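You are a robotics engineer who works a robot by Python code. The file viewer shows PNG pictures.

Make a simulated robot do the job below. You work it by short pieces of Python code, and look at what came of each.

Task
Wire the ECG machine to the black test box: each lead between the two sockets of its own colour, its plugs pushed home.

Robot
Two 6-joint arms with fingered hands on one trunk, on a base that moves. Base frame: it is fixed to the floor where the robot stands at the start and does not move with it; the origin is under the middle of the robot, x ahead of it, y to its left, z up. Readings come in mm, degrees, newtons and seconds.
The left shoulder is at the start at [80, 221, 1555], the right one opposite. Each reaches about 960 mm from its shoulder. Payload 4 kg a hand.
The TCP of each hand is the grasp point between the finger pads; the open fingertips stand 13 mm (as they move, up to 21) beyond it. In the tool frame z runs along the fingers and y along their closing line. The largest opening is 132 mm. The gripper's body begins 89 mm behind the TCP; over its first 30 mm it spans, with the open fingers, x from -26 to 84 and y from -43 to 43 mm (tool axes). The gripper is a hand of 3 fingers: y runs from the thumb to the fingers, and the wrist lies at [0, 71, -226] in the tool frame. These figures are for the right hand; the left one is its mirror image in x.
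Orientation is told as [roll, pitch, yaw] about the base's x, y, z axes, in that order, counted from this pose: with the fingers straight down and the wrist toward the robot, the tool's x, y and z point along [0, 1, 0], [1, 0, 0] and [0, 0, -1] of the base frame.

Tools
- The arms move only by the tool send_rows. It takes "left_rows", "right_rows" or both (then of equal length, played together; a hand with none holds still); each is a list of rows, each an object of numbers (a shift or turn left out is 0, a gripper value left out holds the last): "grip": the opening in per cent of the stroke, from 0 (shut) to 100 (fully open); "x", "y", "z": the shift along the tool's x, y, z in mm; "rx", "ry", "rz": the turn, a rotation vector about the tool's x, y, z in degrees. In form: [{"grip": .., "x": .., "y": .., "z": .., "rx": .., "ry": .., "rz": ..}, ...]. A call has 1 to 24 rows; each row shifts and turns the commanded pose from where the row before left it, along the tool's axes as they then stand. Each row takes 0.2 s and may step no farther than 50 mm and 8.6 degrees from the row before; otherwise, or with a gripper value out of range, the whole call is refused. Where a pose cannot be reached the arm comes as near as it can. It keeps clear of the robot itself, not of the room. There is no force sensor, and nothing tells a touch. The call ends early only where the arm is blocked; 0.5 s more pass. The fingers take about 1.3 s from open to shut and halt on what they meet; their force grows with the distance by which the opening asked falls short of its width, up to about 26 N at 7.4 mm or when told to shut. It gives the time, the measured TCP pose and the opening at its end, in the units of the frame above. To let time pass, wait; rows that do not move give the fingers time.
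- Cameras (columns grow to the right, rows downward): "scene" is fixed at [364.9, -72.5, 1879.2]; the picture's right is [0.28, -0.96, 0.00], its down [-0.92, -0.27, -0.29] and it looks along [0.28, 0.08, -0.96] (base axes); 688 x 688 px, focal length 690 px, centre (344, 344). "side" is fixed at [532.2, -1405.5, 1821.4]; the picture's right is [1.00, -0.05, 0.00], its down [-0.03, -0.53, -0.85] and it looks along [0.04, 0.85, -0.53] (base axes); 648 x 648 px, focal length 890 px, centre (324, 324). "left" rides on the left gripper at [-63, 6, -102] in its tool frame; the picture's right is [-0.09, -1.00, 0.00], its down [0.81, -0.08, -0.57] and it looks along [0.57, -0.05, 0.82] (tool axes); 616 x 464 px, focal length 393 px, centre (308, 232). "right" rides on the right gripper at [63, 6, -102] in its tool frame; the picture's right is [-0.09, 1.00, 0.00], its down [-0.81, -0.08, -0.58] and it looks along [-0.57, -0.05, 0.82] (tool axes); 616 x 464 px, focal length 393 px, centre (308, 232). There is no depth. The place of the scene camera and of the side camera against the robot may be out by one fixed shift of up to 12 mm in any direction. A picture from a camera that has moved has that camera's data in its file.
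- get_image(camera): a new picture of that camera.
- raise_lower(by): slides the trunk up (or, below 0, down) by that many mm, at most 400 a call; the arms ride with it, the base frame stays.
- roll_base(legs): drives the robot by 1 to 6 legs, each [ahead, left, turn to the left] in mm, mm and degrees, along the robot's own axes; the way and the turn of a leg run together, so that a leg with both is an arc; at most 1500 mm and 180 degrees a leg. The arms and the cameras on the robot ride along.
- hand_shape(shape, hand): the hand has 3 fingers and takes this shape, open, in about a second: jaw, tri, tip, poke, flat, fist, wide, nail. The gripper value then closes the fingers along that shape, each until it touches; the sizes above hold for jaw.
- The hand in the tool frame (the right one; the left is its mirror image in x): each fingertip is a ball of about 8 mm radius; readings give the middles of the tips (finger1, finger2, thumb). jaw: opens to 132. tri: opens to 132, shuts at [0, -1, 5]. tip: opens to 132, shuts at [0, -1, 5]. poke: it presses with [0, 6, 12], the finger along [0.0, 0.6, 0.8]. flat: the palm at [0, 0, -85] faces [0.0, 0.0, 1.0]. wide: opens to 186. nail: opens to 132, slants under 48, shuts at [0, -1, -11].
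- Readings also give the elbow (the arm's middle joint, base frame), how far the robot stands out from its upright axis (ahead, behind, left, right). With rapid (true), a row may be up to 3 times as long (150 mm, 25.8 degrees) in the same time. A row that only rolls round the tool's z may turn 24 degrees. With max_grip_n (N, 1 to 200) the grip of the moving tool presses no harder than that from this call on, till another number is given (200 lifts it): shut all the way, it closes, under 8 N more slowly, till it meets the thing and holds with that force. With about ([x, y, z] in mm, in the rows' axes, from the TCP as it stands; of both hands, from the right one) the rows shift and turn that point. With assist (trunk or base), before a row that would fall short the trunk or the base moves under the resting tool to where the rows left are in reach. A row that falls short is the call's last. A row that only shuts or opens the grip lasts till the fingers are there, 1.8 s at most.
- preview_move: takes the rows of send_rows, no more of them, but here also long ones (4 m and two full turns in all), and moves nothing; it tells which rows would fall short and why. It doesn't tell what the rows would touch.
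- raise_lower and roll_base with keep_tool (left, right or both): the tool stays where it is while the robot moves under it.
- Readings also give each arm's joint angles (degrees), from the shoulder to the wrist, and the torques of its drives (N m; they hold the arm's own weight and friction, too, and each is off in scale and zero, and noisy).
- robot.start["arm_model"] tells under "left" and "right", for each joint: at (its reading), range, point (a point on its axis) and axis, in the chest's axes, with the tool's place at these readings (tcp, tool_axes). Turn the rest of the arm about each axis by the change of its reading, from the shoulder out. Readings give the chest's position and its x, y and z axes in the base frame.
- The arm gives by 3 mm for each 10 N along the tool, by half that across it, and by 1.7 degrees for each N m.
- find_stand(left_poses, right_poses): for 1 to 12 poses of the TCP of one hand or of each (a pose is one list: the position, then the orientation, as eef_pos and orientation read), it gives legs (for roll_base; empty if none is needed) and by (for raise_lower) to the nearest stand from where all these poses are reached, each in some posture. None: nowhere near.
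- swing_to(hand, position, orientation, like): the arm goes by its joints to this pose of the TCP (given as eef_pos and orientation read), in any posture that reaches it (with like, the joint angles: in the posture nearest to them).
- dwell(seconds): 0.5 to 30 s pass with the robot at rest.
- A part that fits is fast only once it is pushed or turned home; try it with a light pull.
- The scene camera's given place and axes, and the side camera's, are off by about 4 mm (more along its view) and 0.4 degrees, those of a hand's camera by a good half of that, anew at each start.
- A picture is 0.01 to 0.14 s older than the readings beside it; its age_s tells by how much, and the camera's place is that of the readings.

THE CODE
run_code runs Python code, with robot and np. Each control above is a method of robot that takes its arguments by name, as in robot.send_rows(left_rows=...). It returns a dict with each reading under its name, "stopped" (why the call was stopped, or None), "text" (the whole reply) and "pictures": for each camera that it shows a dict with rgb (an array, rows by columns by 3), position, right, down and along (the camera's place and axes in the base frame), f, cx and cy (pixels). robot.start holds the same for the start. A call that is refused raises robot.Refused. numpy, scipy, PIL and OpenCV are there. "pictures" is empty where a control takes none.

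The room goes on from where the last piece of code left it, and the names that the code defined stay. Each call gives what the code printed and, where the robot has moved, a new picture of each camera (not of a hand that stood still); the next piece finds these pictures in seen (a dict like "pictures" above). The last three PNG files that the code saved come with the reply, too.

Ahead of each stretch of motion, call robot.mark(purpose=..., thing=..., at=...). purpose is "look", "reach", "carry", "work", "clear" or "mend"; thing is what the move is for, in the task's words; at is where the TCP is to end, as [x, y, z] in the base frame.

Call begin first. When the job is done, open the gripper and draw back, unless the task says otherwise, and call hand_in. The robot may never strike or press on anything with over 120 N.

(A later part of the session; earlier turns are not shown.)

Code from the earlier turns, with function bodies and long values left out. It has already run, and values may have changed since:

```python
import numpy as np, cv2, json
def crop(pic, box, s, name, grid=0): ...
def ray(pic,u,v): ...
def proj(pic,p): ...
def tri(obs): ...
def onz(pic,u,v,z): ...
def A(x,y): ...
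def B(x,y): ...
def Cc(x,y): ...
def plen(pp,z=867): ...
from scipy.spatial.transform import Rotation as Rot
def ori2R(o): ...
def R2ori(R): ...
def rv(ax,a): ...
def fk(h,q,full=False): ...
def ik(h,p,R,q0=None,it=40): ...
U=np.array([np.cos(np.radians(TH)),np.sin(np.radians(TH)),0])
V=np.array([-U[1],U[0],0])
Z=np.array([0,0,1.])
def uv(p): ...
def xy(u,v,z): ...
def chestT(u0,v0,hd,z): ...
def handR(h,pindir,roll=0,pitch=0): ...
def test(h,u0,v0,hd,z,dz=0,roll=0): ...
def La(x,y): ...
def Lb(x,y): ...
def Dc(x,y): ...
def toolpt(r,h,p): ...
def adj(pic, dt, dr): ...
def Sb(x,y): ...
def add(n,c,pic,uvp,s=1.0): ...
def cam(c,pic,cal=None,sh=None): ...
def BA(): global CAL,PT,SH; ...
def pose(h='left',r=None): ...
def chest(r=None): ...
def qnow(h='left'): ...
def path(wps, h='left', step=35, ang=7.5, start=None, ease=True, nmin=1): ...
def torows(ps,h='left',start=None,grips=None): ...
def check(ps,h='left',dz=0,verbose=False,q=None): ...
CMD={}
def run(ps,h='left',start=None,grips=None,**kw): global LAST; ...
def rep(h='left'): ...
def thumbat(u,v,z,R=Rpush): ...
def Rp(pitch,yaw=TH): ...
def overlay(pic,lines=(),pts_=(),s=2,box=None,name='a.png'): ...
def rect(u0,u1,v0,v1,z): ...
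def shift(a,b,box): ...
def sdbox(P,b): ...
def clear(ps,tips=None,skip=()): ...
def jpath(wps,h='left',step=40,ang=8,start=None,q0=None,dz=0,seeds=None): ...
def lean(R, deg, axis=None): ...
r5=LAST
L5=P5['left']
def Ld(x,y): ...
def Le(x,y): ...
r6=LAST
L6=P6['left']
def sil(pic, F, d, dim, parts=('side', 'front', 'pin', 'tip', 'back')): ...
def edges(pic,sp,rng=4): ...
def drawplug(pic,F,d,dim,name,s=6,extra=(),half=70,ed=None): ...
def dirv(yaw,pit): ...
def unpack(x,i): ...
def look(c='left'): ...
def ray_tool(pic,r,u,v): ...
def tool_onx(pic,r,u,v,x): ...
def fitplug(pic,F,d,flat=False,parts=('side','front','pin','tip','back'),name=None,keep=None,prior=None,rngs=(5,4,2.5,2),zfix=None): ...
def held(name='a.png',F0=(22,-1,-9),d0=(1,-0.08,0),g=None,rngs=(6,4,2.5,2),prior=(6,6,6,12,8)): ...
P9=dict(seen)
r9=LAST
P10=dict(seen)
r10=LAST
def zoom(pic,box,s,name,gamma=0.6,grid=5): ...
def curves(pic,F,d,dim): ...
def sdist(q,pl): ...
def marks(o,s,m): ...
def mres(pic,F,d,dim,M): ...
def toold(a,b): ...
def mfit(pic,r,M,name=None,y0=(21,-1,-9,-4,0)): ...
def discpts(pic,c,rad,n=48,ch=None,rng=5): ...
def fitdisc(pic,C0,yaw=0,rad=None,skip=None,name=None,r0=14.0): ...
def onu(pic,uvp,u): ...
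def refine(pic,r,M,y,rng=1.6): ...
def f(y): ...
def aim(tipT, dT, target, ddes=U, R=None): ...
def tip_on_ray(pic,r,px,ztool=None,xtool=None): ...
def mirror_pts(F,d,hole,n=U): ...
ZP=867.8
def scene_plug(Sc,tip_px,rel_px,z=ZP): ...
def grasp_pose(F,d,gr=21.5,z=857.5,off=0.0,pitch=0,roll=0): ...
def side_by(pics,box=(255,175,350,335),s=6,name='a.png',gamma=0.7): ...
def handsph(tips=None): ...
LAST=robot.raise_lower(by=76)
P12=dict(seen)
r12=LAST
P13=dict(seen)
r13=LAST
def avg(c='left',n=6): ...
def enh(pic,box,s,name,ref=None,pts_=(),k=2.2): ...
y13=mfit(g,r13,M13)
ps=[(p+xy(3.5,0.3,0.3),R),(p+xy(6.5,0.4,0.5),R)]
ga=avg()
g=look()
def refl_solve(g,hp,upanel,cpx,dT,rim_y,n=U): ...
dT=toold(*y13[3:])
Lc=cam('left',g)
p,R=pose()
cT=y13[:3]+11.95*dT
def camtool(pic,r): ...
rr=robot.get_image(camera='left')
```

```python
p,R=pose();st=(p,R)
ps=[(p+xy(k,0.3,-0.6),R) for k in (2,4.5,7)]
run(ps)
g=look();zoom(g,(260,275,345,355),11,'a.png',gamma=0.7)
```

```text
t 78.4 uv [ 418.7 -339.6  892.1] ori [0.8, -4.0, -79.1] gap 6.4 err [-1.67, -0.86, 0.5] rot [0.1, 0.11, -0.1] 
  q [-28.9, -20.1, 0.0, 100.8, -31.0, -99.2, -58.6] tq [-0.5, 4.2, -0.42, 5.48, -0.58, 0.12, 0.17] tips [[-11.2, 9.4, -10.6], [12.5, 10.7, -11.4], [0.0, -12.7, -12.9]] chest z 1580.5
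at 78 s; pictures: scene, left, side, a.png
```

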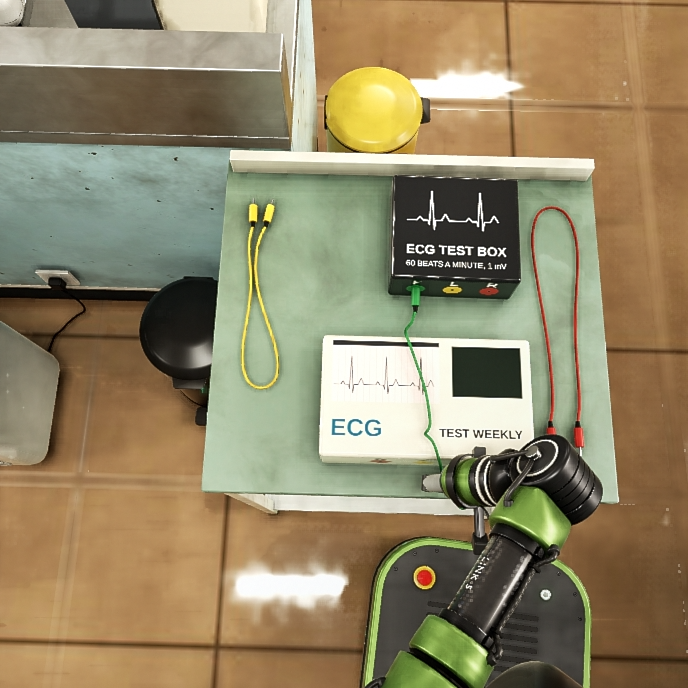

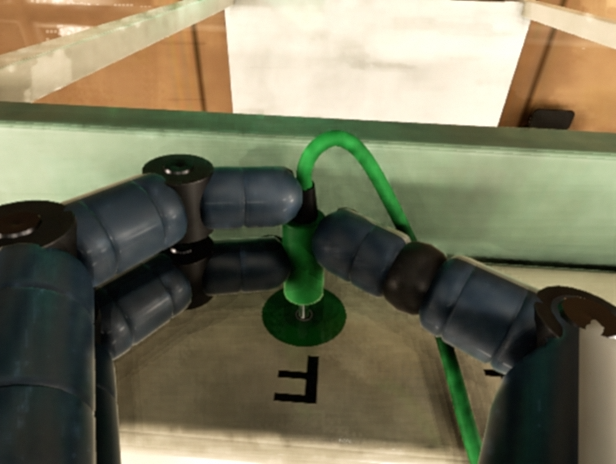

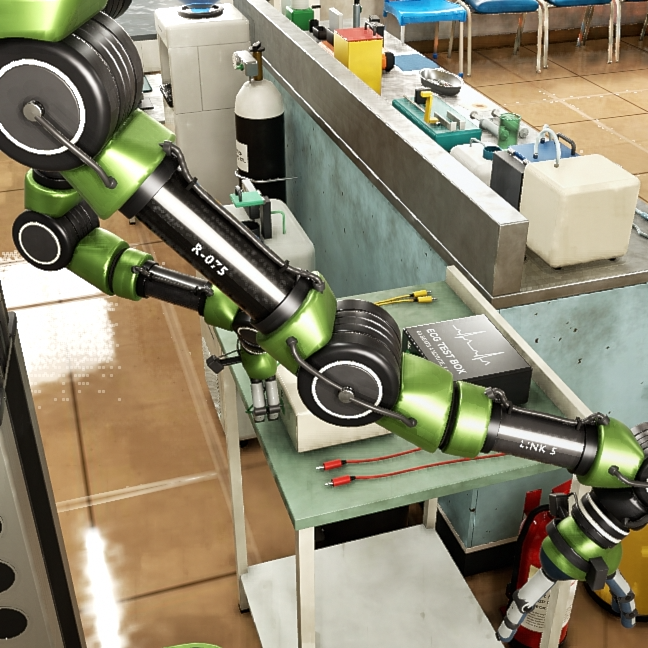

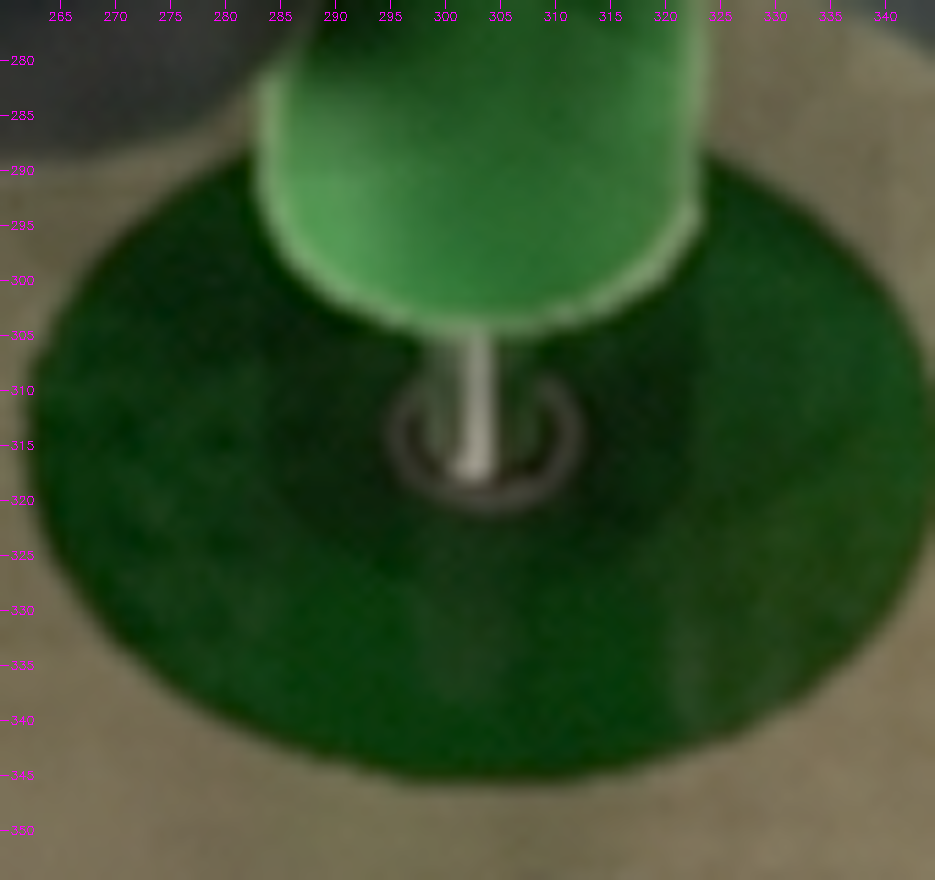

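```python
S_before=look('scene')
st=CMD['left']
ps=[(st[0]+xy(k,0.6*min(1,k/5),-0.3*min(1,k/5)),st[1]) for k in (3,6,9,11.5,14,16)]
run(ps,start=st)
g=look();zoom(g,(255,195,355,365),7,'a.png',gamma=0.6)
print('ecg',shift(S_before,look('scene'),(445,340,525,405)))
```

```text
t 80.0 uv [ 431.8 -338.1  891.7] ori [0.4, -3.9, -79.3] gap 6.2 err [-4.56, 0.08, 0.4] rot [0.2, -0.31, 0.1] 
  q [-26.8, -18.4, 0.0, 99.5, -31.6, -98.6, -60.7] tq [-0.51, 8.88, -0.65, 7.82, -1.63, 1.49, 0.99] tips [[-12.1, 8.9, -11.5], [12.5, 10.7, -11.4], [0.2, -10.8, -14.0]] chest z 1579.4
ecg ([-0.0, -0.009999999776482582], 1.0)
at 80 s; pictures: scene, left, side, a.png
```

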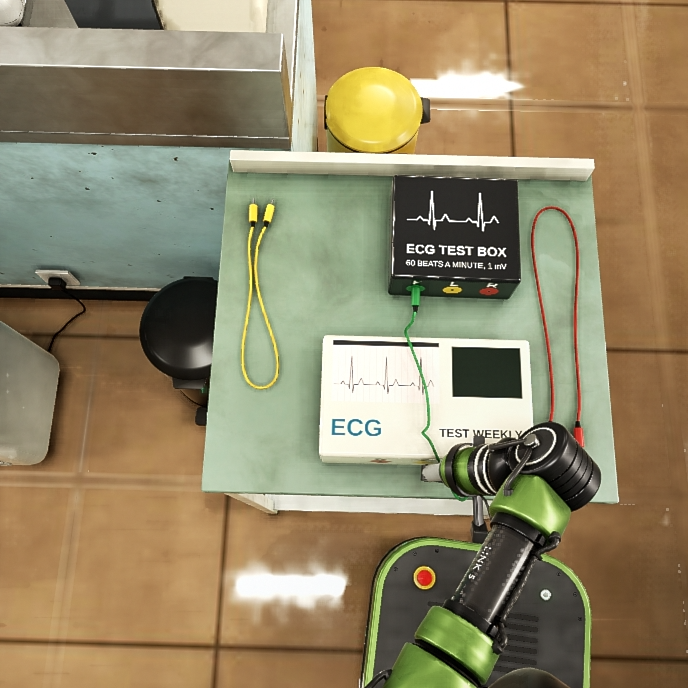

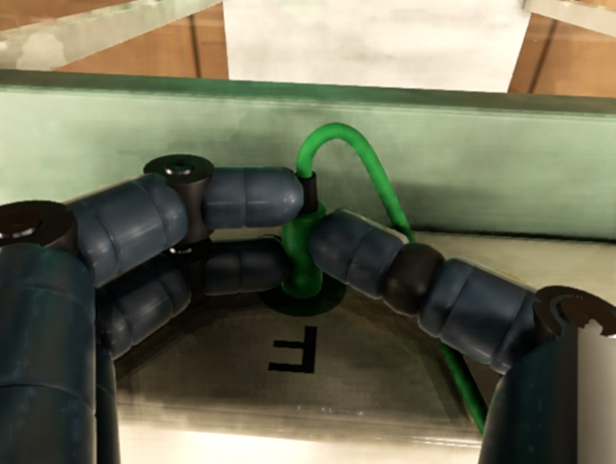

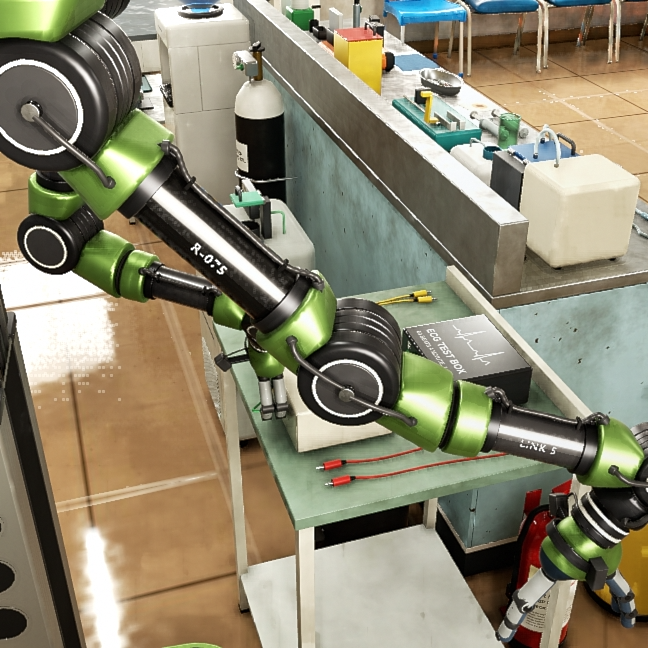

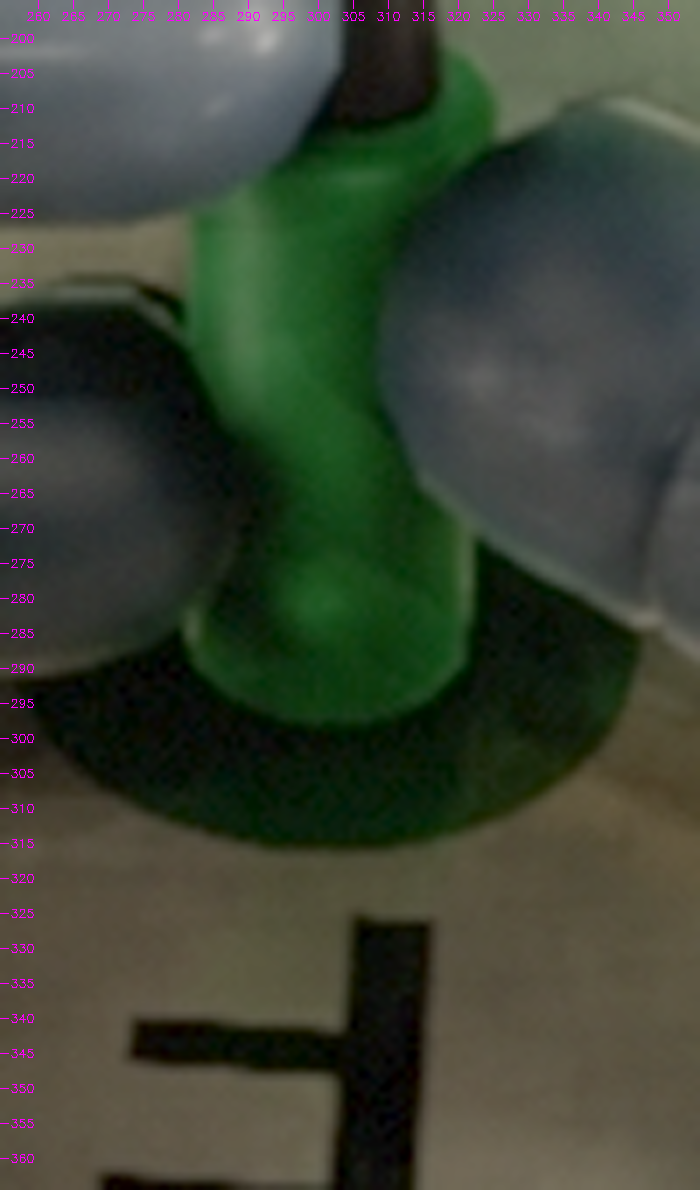

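```python
gH=g;rH=LAST
st=CMD['left']
ps=[(st[0]+xy(k,0,0),st[1]) for k in (-4,-7.5)]
robot.mark(purpose='work',thing='green lead',at=list(ps[-1][0]))
run(ps,start=st)
g=look();side_by([gH,g],(255,190,350,365),7,gamma=0.55)
```

```text
t 80.8 uv [ 430.1 -338.1  892.6] ori [0.9, -4.1, -79.2] gap 6.2 err [1.17, 0.03, 1.3] rot [0.0, 0.2, -0.0] 
  q [-27.3, -19.0, 0.0, 100.2, -31.5, -98.5, -60.1] tq [-1.66, 0.44, -0.62, 4.65, 0.28, -1.02, -0.2] tips [[-12.5, 8.2, -12.1], [12.5, 10.7, -11.4], [0.2, -10.8, -14.0]] chest z 1579.7
at 81 s; pictures: scene, side, a.png
```

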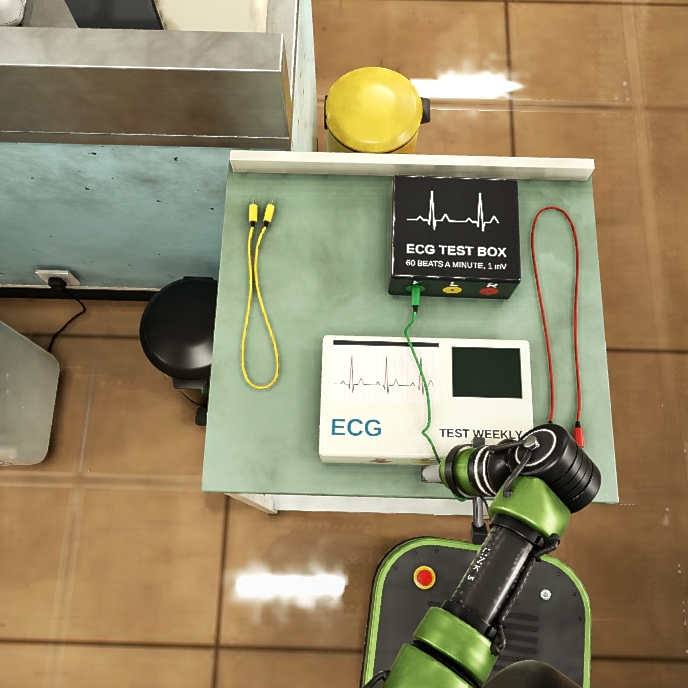

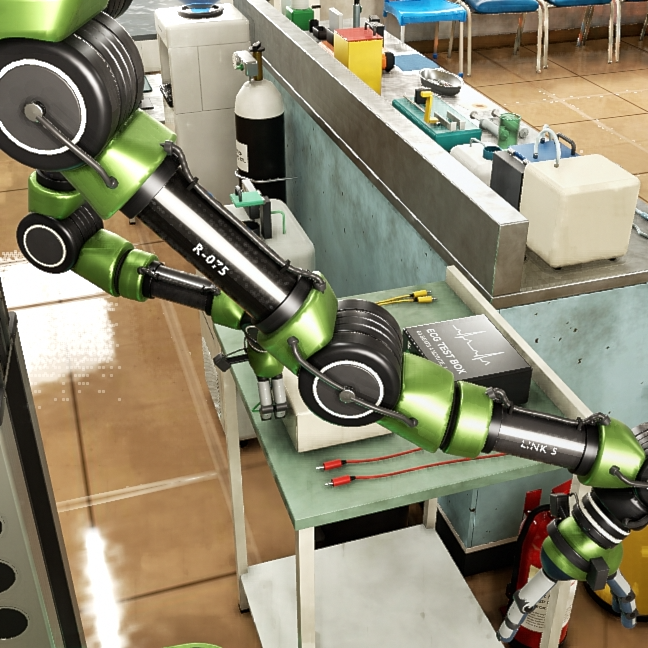

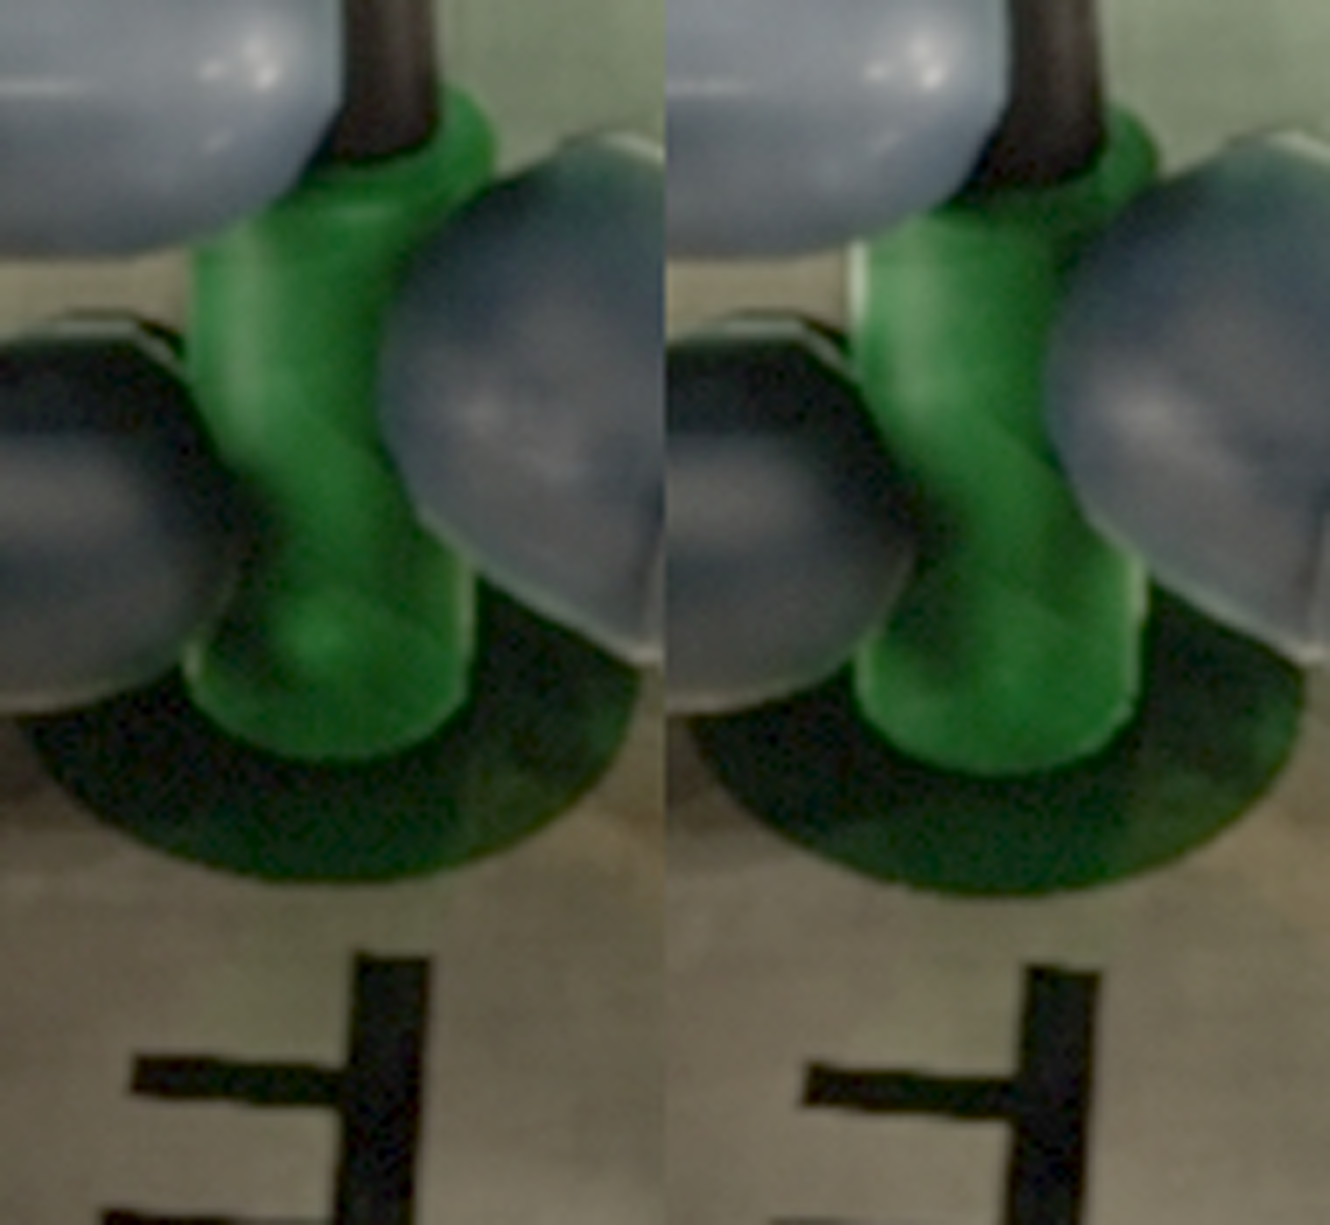

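```python
st=CMD['left'];p,R=pose()
robot.mark(purpose='clear',thing='green lead',at=list(p+xy(-12,0,22)))
ps=[(p+xy(-0.5,0,0),st[1])]*2+[(p+xy(-4,0,7),st[1]),(p+xy(-12,0,22),st[1])]
run(ps,start=st,grips=[13,14,14,14])
g=look();zoom(g,(240,130,400,330),6,'a.png')
Fr2=(PT['red2 tip']+PT['red2 back'])/2;dr2=PT['red2 tip']-PT['red2 back'];dr2[2]=0;dr2/=np.linalg.norm(dr2);Fr2=Fr2+7.3*dr2;Fr2[2]=ZP
Fr1=(PT['red1 tip']+PT['red1 back'])/2;dr1=PT['red1 tip']-PT['red1 back'];dr1[2]=0;dr1/=np.linalg.norm(dr1);Fr1=Fr1+7.3*dr1;Fr1[2]=ZP
print(uv(Fr2),uv(dr2)*100,uv(Fr1))
gp=grasp_pose(Fr2,dr2,gr=22,z=855.5,roll=-4,off=0)
wps=[(xy(412,-350,975),handR('left',5,-4,3)),(xy(500,-490,965),handR('left',150,-3,0)),(gp[0]+Z*22,gp[1])]
ps=jpath(wps,step=35,ang=8.3,seeds={2:[-40,-15,105,0,-85,70],3:[-35,-5,90,20,-70,130]})
w=check(ps,verbose=True);clear(ps);check([gp],q=w[2])
print(robot.preview_move(left_rows=torows(ps[:24]))['text'])
```

```text
t 82.6 uv [ 417.4 -336.5  914.9] ori [0.7, -4.0, -79.1] gap 18.7 err [-0.69, 1.65, 0.3] rot [0.1, 0.01, -0.1] 
  q [-28.7, -21.5, 0.0, 105.8, -31.4, -102.1, -60.7] tq [-1.16, 1.77, -0.72, 5.67, -0.25, -0.54, 0.0] tips [[-12.6, 17.9, -10.8], [12.3, 17.6, -10.5], [-0.4, -19.2, -11.0]] chest z 1580.3
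[ 486.8 -508.2  867.8] [-100.    -2.5    0. ] [ 486.2 -468.4  867.8]
wp 1 err 0.0 margin -0.3 [ -31.8  -21.4  115.5  -30.5 -115.3  -54.2]
[ 416.4 -340.   931.4] [ -29.1  -21.   108.   -31.4 -105.6  -59.8] 0.0 9.4
[ 412.2 -347.1  964.3] [ -31.1  -21.3  113.6  -30.9 -112.9  -56.8] 0.0 2.1
[ 418.2 -353.7  974.7] [ -31.7  -21.2  115.5  -29.2 -115.2  -49.2] 0.0 -0.2
[ 429.4 -364.2  974.5] [ -31.4  -20.6  115.2  -26.  -115.   -40.8] 0.0 0.0
[ 440.8 -376.6  974.8] [ -31.   -19.6  114.7  -22.1 -114.6  -32.6] 0.0 0.4
[ 451.9 -389.2  975.8] [ -30.6  -18.6  114.2  -17.9 -114.1  -24.6] 0.0 0.9
[ 462.7 -401.5  977.2] [ -30.1  -17.4  113.6  -13.6 -113.5  -16.6] 0.0 1.5
[ 472.9 -413.2  979. ] [ -29.6  -16.2  113.    -9.1 -112.8   -8.8] 0.0 2.2
[ 482.4 -423.9  981. ] [ -29.   -15.   112.2   -4.6 -112.    -0.9] 0.0 3.0
[ 491.  -433.8  983. ] [ -28.5  -13.7  111.5   -0.1 -111.2    6.8] 0.0 3.8
[ 498.6 -442.8  984.8] [ -28.   -12.5  110.6    4.3 -110.3   14.6] 0.0 4.7
[ 505.1 -451.   986.4] [ -27.4  -11.2  109.8    8.7 -109.3   22.3] 0.0 5.7
[ 510.3 -458.4  987.6] [ -26.9  -10.   108.8   13.  -108.3   30. ] 0.0 6.7
[ 514.2 -465.1  988.3] [ -26.4   -8.8  107.8   17.1 -107.1   37.6] 0.0 7.9
[ 516.7 -471.3  988.6] [ -25.9   -7.6  106.7   21.1 -105.8   45.2] 0.0 9.2
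[ 517.8 -476.8  988.3] [ -25.5   -6.5  105.6   24.8 -104.5   52.7] 0.0 10.5
[ 517.5 -481.7  987.3] [ -25.1   -5.5  104.3   28.2 -103.    60.2] 0.0 12.0
[ 515.9 -485.9  985.4] [ -24.7   -4.6  103.    31.3 -101.3   67.6] 0.0 13.7
[ 513.  -489.2  982.3] [-24.4  -3.8 101.5  33.8 -99.5  74.9] 0.0 15.5
[ 508.8 -491.2  977.6] [-24.1  -3.1  99.9  35.8 -97.4  82.1] 0.0 17.6
[ 503.3 -491.2  970.2] [-24.   -2.7  98.2  37.  -95.1  89.2] 0.0 19.9
[ 497.8 -489.7  958.3] [-24.1  -2.5  96.   37.1 -91.8  95.8] 0.0 23.2
[ 498.1 -494.2  938.9] [-24.7  -2.5  92.7  36.5 -85.  101.5] 0.0 30.0
[ 501.8 -500.6  915.6] [-25.7  -2.4  88.7  35.5 -76.3 106.4] 0.0 38.7
[ 506.6 -505.3  890.5] [-26.9  -2.4  84.5  34.1 -66.8 111.1] 0.0 48.2
[ 508.8 -506.3  877.6] [-27.5  -2.4  82.3  33.2 -61.9 113.6] 0.0 53.1
check: rows 26 margin -0.2 max joint step 9.5 err 0.0 end q [-27.5  -2.4  82.3  33.2 -61.9 113.6]
clear {'ecg': (17.5, 0, [12.0, 31.0, -18.0]), 'box': (144.9, 25, [-68.0, 6.0, -106.0]), 'rail': (334.1, 25, [-68.0, 6.0, -106.0]), 'table': (18.2, 25, [-0.0, -19.0, -11.0])}
check: rows 1 margin 56.4 max joint step 5.1 err 0.0 end q [-27.5  -1.2  77.2  34.5 -58.6 111.1]
every row is in reach
left fingertips at the last pose, as now bent (base frame): [[623.0, -342.0, 928.0], [600.0, -343.0, 929.0], [614.0, -379.0, 926.0]]
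at 83 s; pictures: scene, left, side, a.png
```

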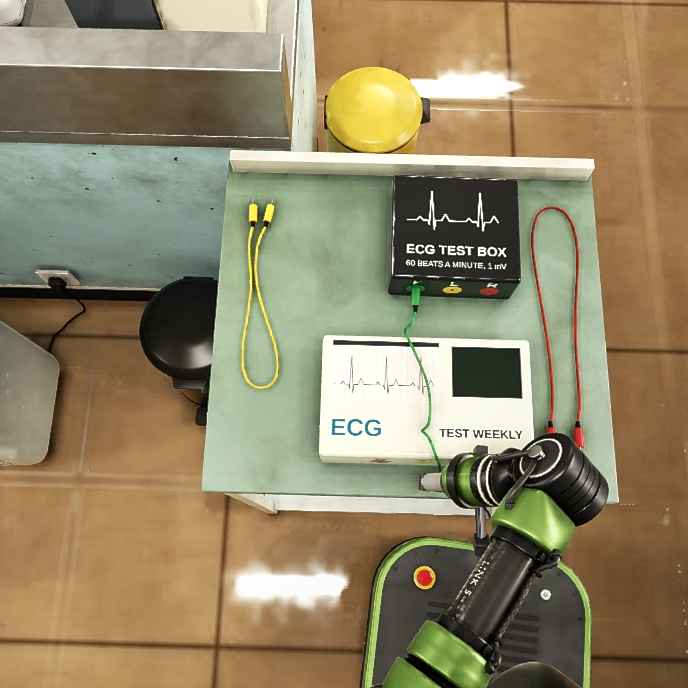

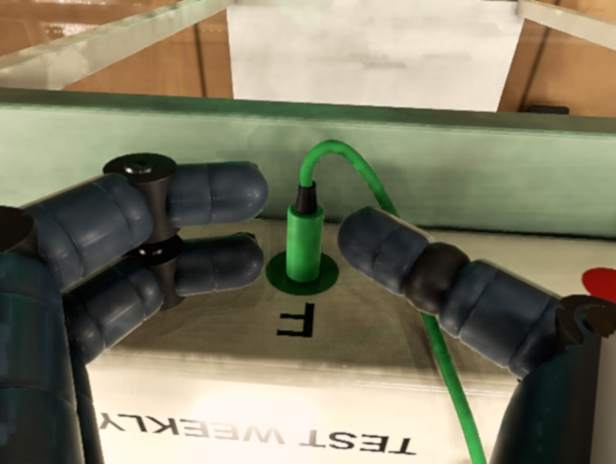

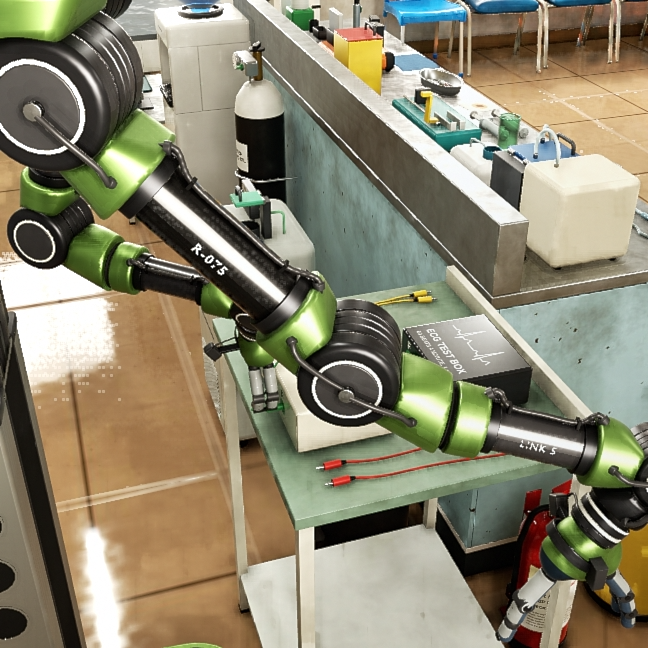

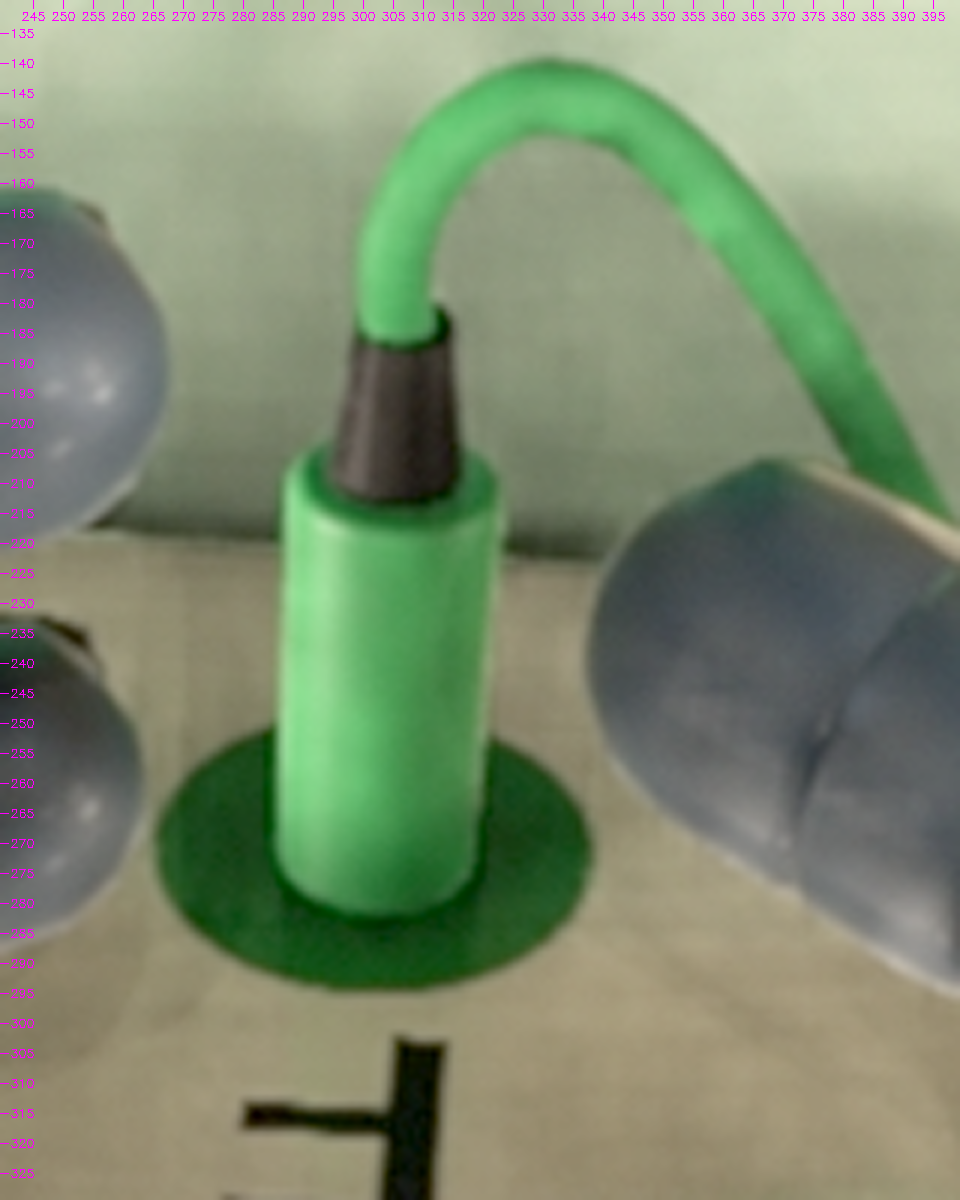

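```python
wps=[(xy(410,-362,955),handR('left',12,-10,6)),(xy(500,-494,952),handR('left',150,-3,0)),(gp[0]+Z*20,gp[1])]
ps=jpath(wps,step=35,ang=8.4,seeds={2:[-24,-3,98,37,-95,90],3:[-27,-2,82,33,-62,113]})
w=check(ps);clear(ps)
pv=robot.preview_move(left_rows=torows(ps[:24]));print(pv['text'])
if 'would fall short' not in pv['text'] and w[0]>2:
    robot.mark(purpose='reach',thing='red lead',at=list(ps[-1][0]))
    run(ps)
    g=look();Lc=cam('left',g)
    Fr2,dr2=fitplug(Lc,Fr2,dr2,name='a.png',flat=True,zfix=ZP,rngs=(12,8,4,2.5,2))
    p,R=pose();print('in tool',R.T@(Fr2-p))
```

```text
check: rows 25 margin 5.0 max joint step 9.0 err 0.0 end q [-27.5  -2.3  81.8  33.3 -61.6 113.4]
clear {'ecg': (12.7, 8, [-0.0, -19.0, -11.0]), 'box': (144.4, 24, [-68.0, 6.0, -106.0]), 'rail': (333.6, 24, [-68.0, 6.0, -106.0]), 'table': (16.2, 24, [-0.0, -19.0, -11.0])}
every row is in reach
left fingertips at the last pose, as now bent (base frame): [[626.0, -344.0, 899.0], [603.0, -349.0, 899.0], [622.0, -383.0, 897.0]]
t 89.3 uv [ 508.5 -505.3  876.8] ori [0.0, -4.0, 105.8] gap 18.4 err [-0.36, 1.03, 1.23] rot [0.0, -0.01, 0.21] 
  q [-27.8, -3.2, 0.0, 83.4, 33.1, -61.9, 113.6] tq [-1.73, 8.08, -0.51, 5.61, 0.35, 0.04, 0.05] tips [[-12.6, 17.9, -10.8], [12.3, 17.6, -10.5], [-0.4, -19.2, -11.0]] chest z 1580.4
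plug [ 484.7 -509.1  865.4 -178.4   -0.3] rms 2.12
in tool [23.9 -4.1 11.2]
at 89 s; pictures: scene, left, side, a.png
```

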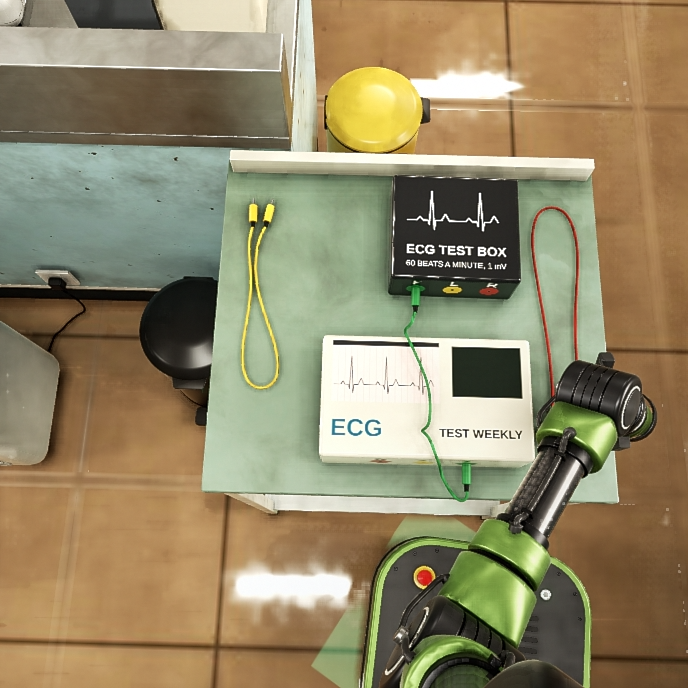

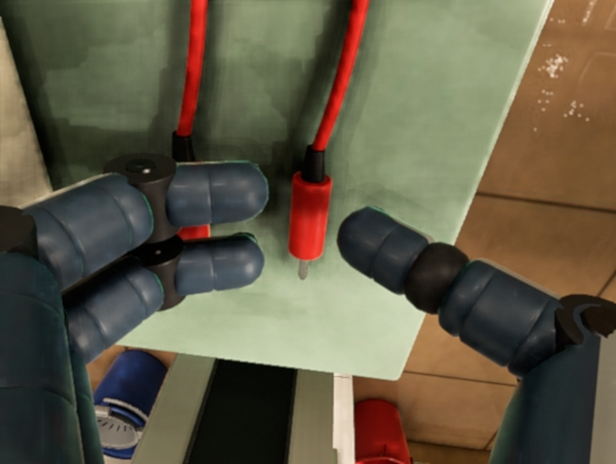

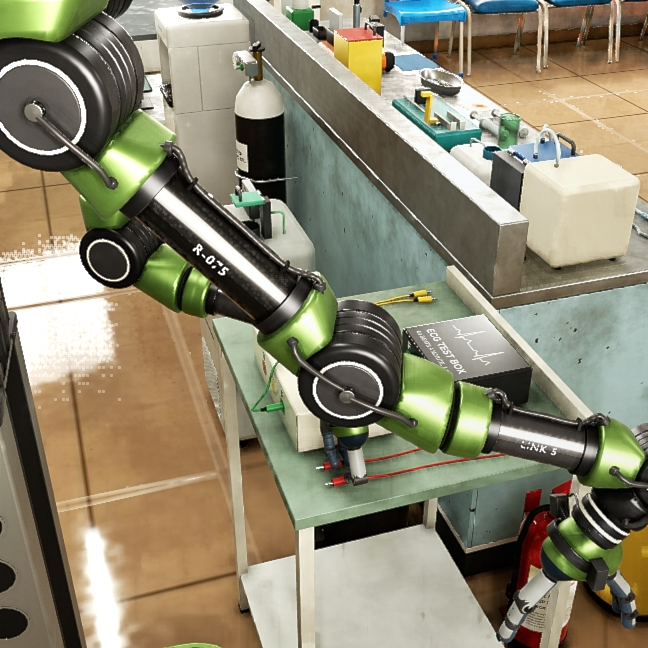

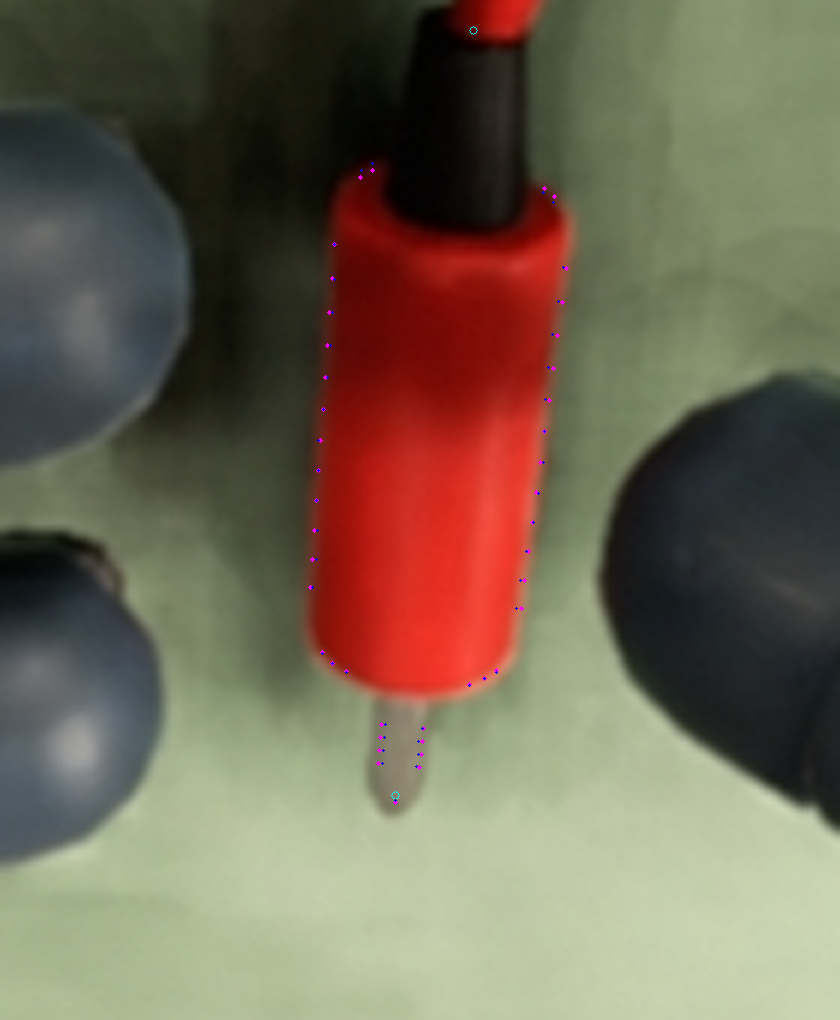

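```python
p5,R5=pose('left',r5);Lc5=cam('left',L5)
CT=dict(position=R5.T@(Lc5['position']-p5))
ax=[]
for pic,r in [(L5,r5),(L6,r6),(P9['left'],r9),(P10['left'],r10),(P12['left'],r12),(P13['left'],r13)]:
    c_=cam('left',pic);_,R_=pose('left',r);ax.append(R_.T@np.array([c_['right'],c_['down'],c_['along']]).T)
CT['axes']=Rot.from_matrix(ax).mean().as_matrix()
def camL(pic,r=None):
    p,R=pose('left',r);q=dict(pic);q['position']=p+R@CT['position'];q['right'],q['down'],q['along']=(R@CT['axes']).T;q['cal']=True;return q
Lc=camL(g)
Fr2,dr2=fitplug(Lc,xy(486.5,-508.5,867.8),dr2,name='a.png',flat=True,parts=('side','front','back'),rngs=(5,3,2),prior=(10,10,1,10,2))
p,R=pose();print('in tool',R.T@(Fr2-p))
```

```text
plug [ 486.2 -508.4  865.9 -178.3    0.3] rms 1.14
in tool [22.3 -3.4 10.6]
at 89 s; pictures: a.png
```

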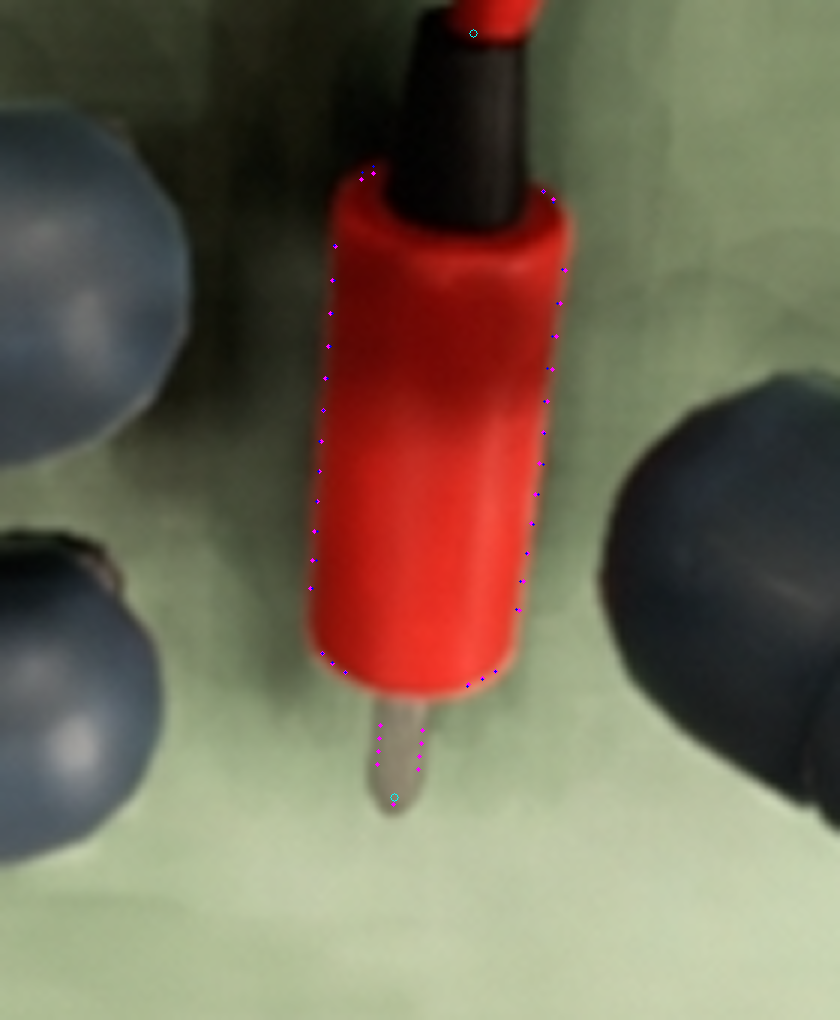

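```python
Fr2=xy(487.0,-508.3,ZP)
ps=[grasp_pose(Fr2,dr2,gr=21.5,z=z,roll=-4,off=o) for z,o in [(871,0.5),(865.5,1.8),(862,4),(858.5,7),(855.5,9.5)]]
robot.mark(purpose='reach',thing='red lead',at=list(ps[-1][0]))
run(ps)
g=look();Lc=camL(g);p,R=pose()
F_,d_=fitplug(Lc,p+R@np.array([21.5,3.5,-10.5]),dr2,name='a.png',flat=True,parts=('side','front','back'),rngs=(7,4,2),prior=(10,10,0.5,10,2))
print('in tool',R.T@(F_-p))
```

```text
t 90.9 uv [ 509.2 -519.2  856.8] ori [0.0, -3.9, 106.3] gap 18.0 err [0.43, -3.45, 1.89] rot [0.1, -0.0, 0.02] 
  q [-29.5, -1.0, 0.0, 77.6, 33.8, -57.6, 113.3] tq [-2.07, 6.14, -0.54, 3.67, 0.67, -0.34, 0.07] tips [[-12.6, 17.9, -10.8], [12.4, 17.6, -11.1], [-0.3, -15.1, -14.0]] chest z 1580.4
plug [ 487.8 -519.1  867.  -171.2    0.1] rms 1.14
in tool [ 21.4   1.5 -10.1]
at 91 s; pictures: scene, left, side, a.png
```

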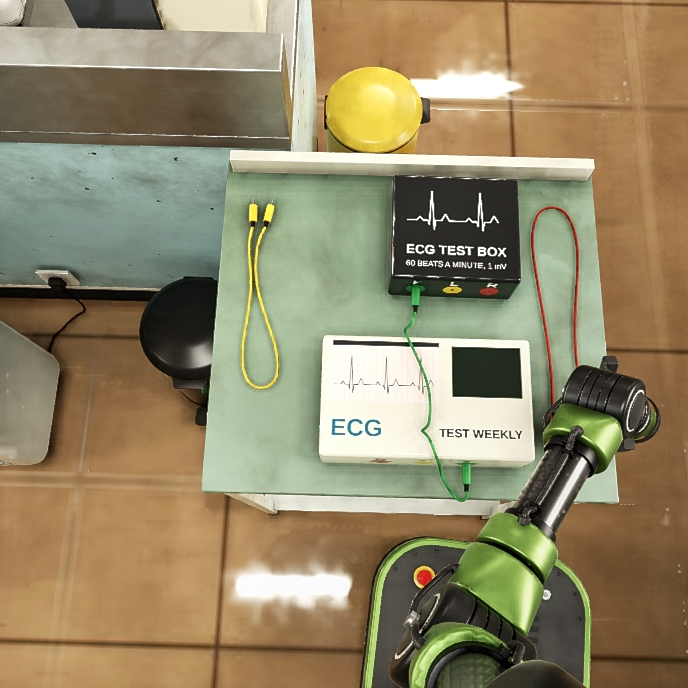

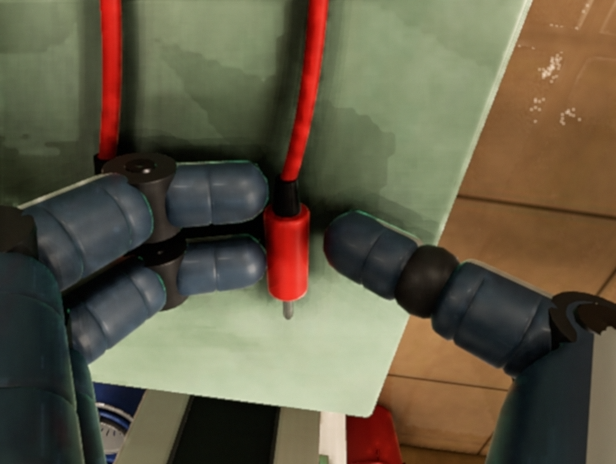

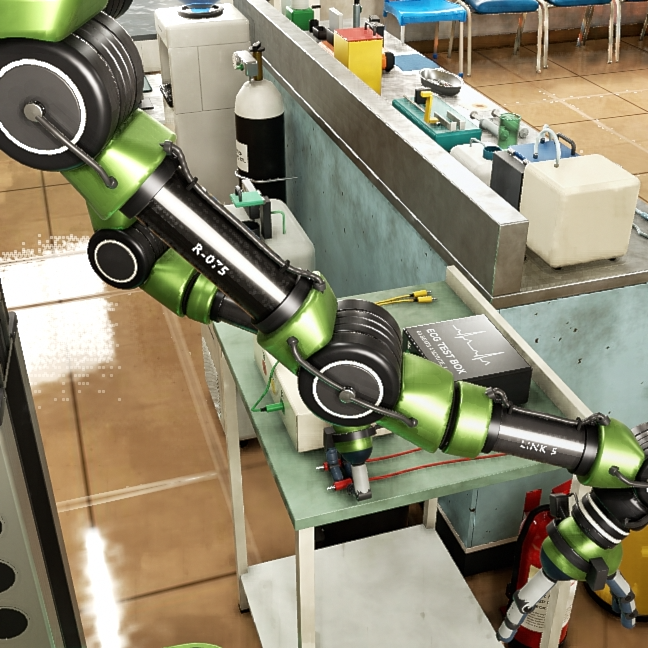

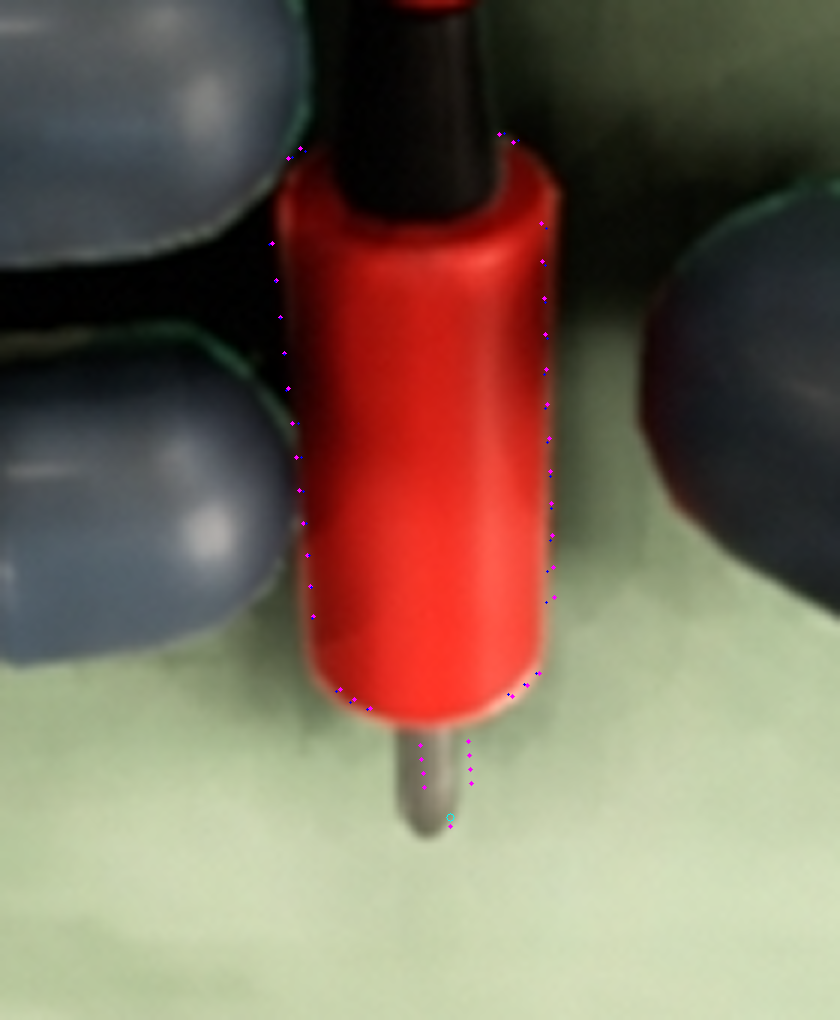

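```python
LAST=robot.send_rows(left_rows=[dict(grip=0)],max_grip_n=5);rep()
g0=look()
st=CMD['left']
ps=[(st[0]+Z*k-V*1.5,st[1]) for k in (6,14,22,32)]
robot.mark(purpose='carry',thing='red lead',at=list(ps[-1][0]))
run(ps,start=st)
g=look();side_by([g0,g])
```

```text
t 92.0 uv [ 509.6 -520.7  858. ] ori [0.0, -3.9, 106.2] gap 7.3 err [0.88, -4.91, 3.09] rot [0.1, -0.01, 0.12] 
  q [-29.6, -0.9, 0.0, 77.6, 33.8, -57.6, 113.5] tq [-0.83, 5.24, -0.43, 2.78, -0.38, -0.45, 0.05] tips [[-11.8, 11.0, -10.3], [12.7, 11.6, -11.4], [-0.2, -11.9, -13.0]] chest z 1580.4
t 93.4 uv [ 507.4 -520.5  885.9] ori [0.0, -4.1, 106.2] gap 5.8 err [-1.35, -3.24, -1.01] rot [-0.1, -0.01, 0.12] 
  q [-29.9, -2.5, 0.0, 84.1, 31.9, -61.8, 117.0] tq [-1.29, 8.47, -0.71, 6.32, 0.35, -0.13, 0.08] tips [[-12.0, 10.5, -10.2], [11.7, 11.0, -9.6], [0.4, -11.9, -12.4]] chest z 1580.4
at 93 s; pictures: scene, left, side, a.png
```

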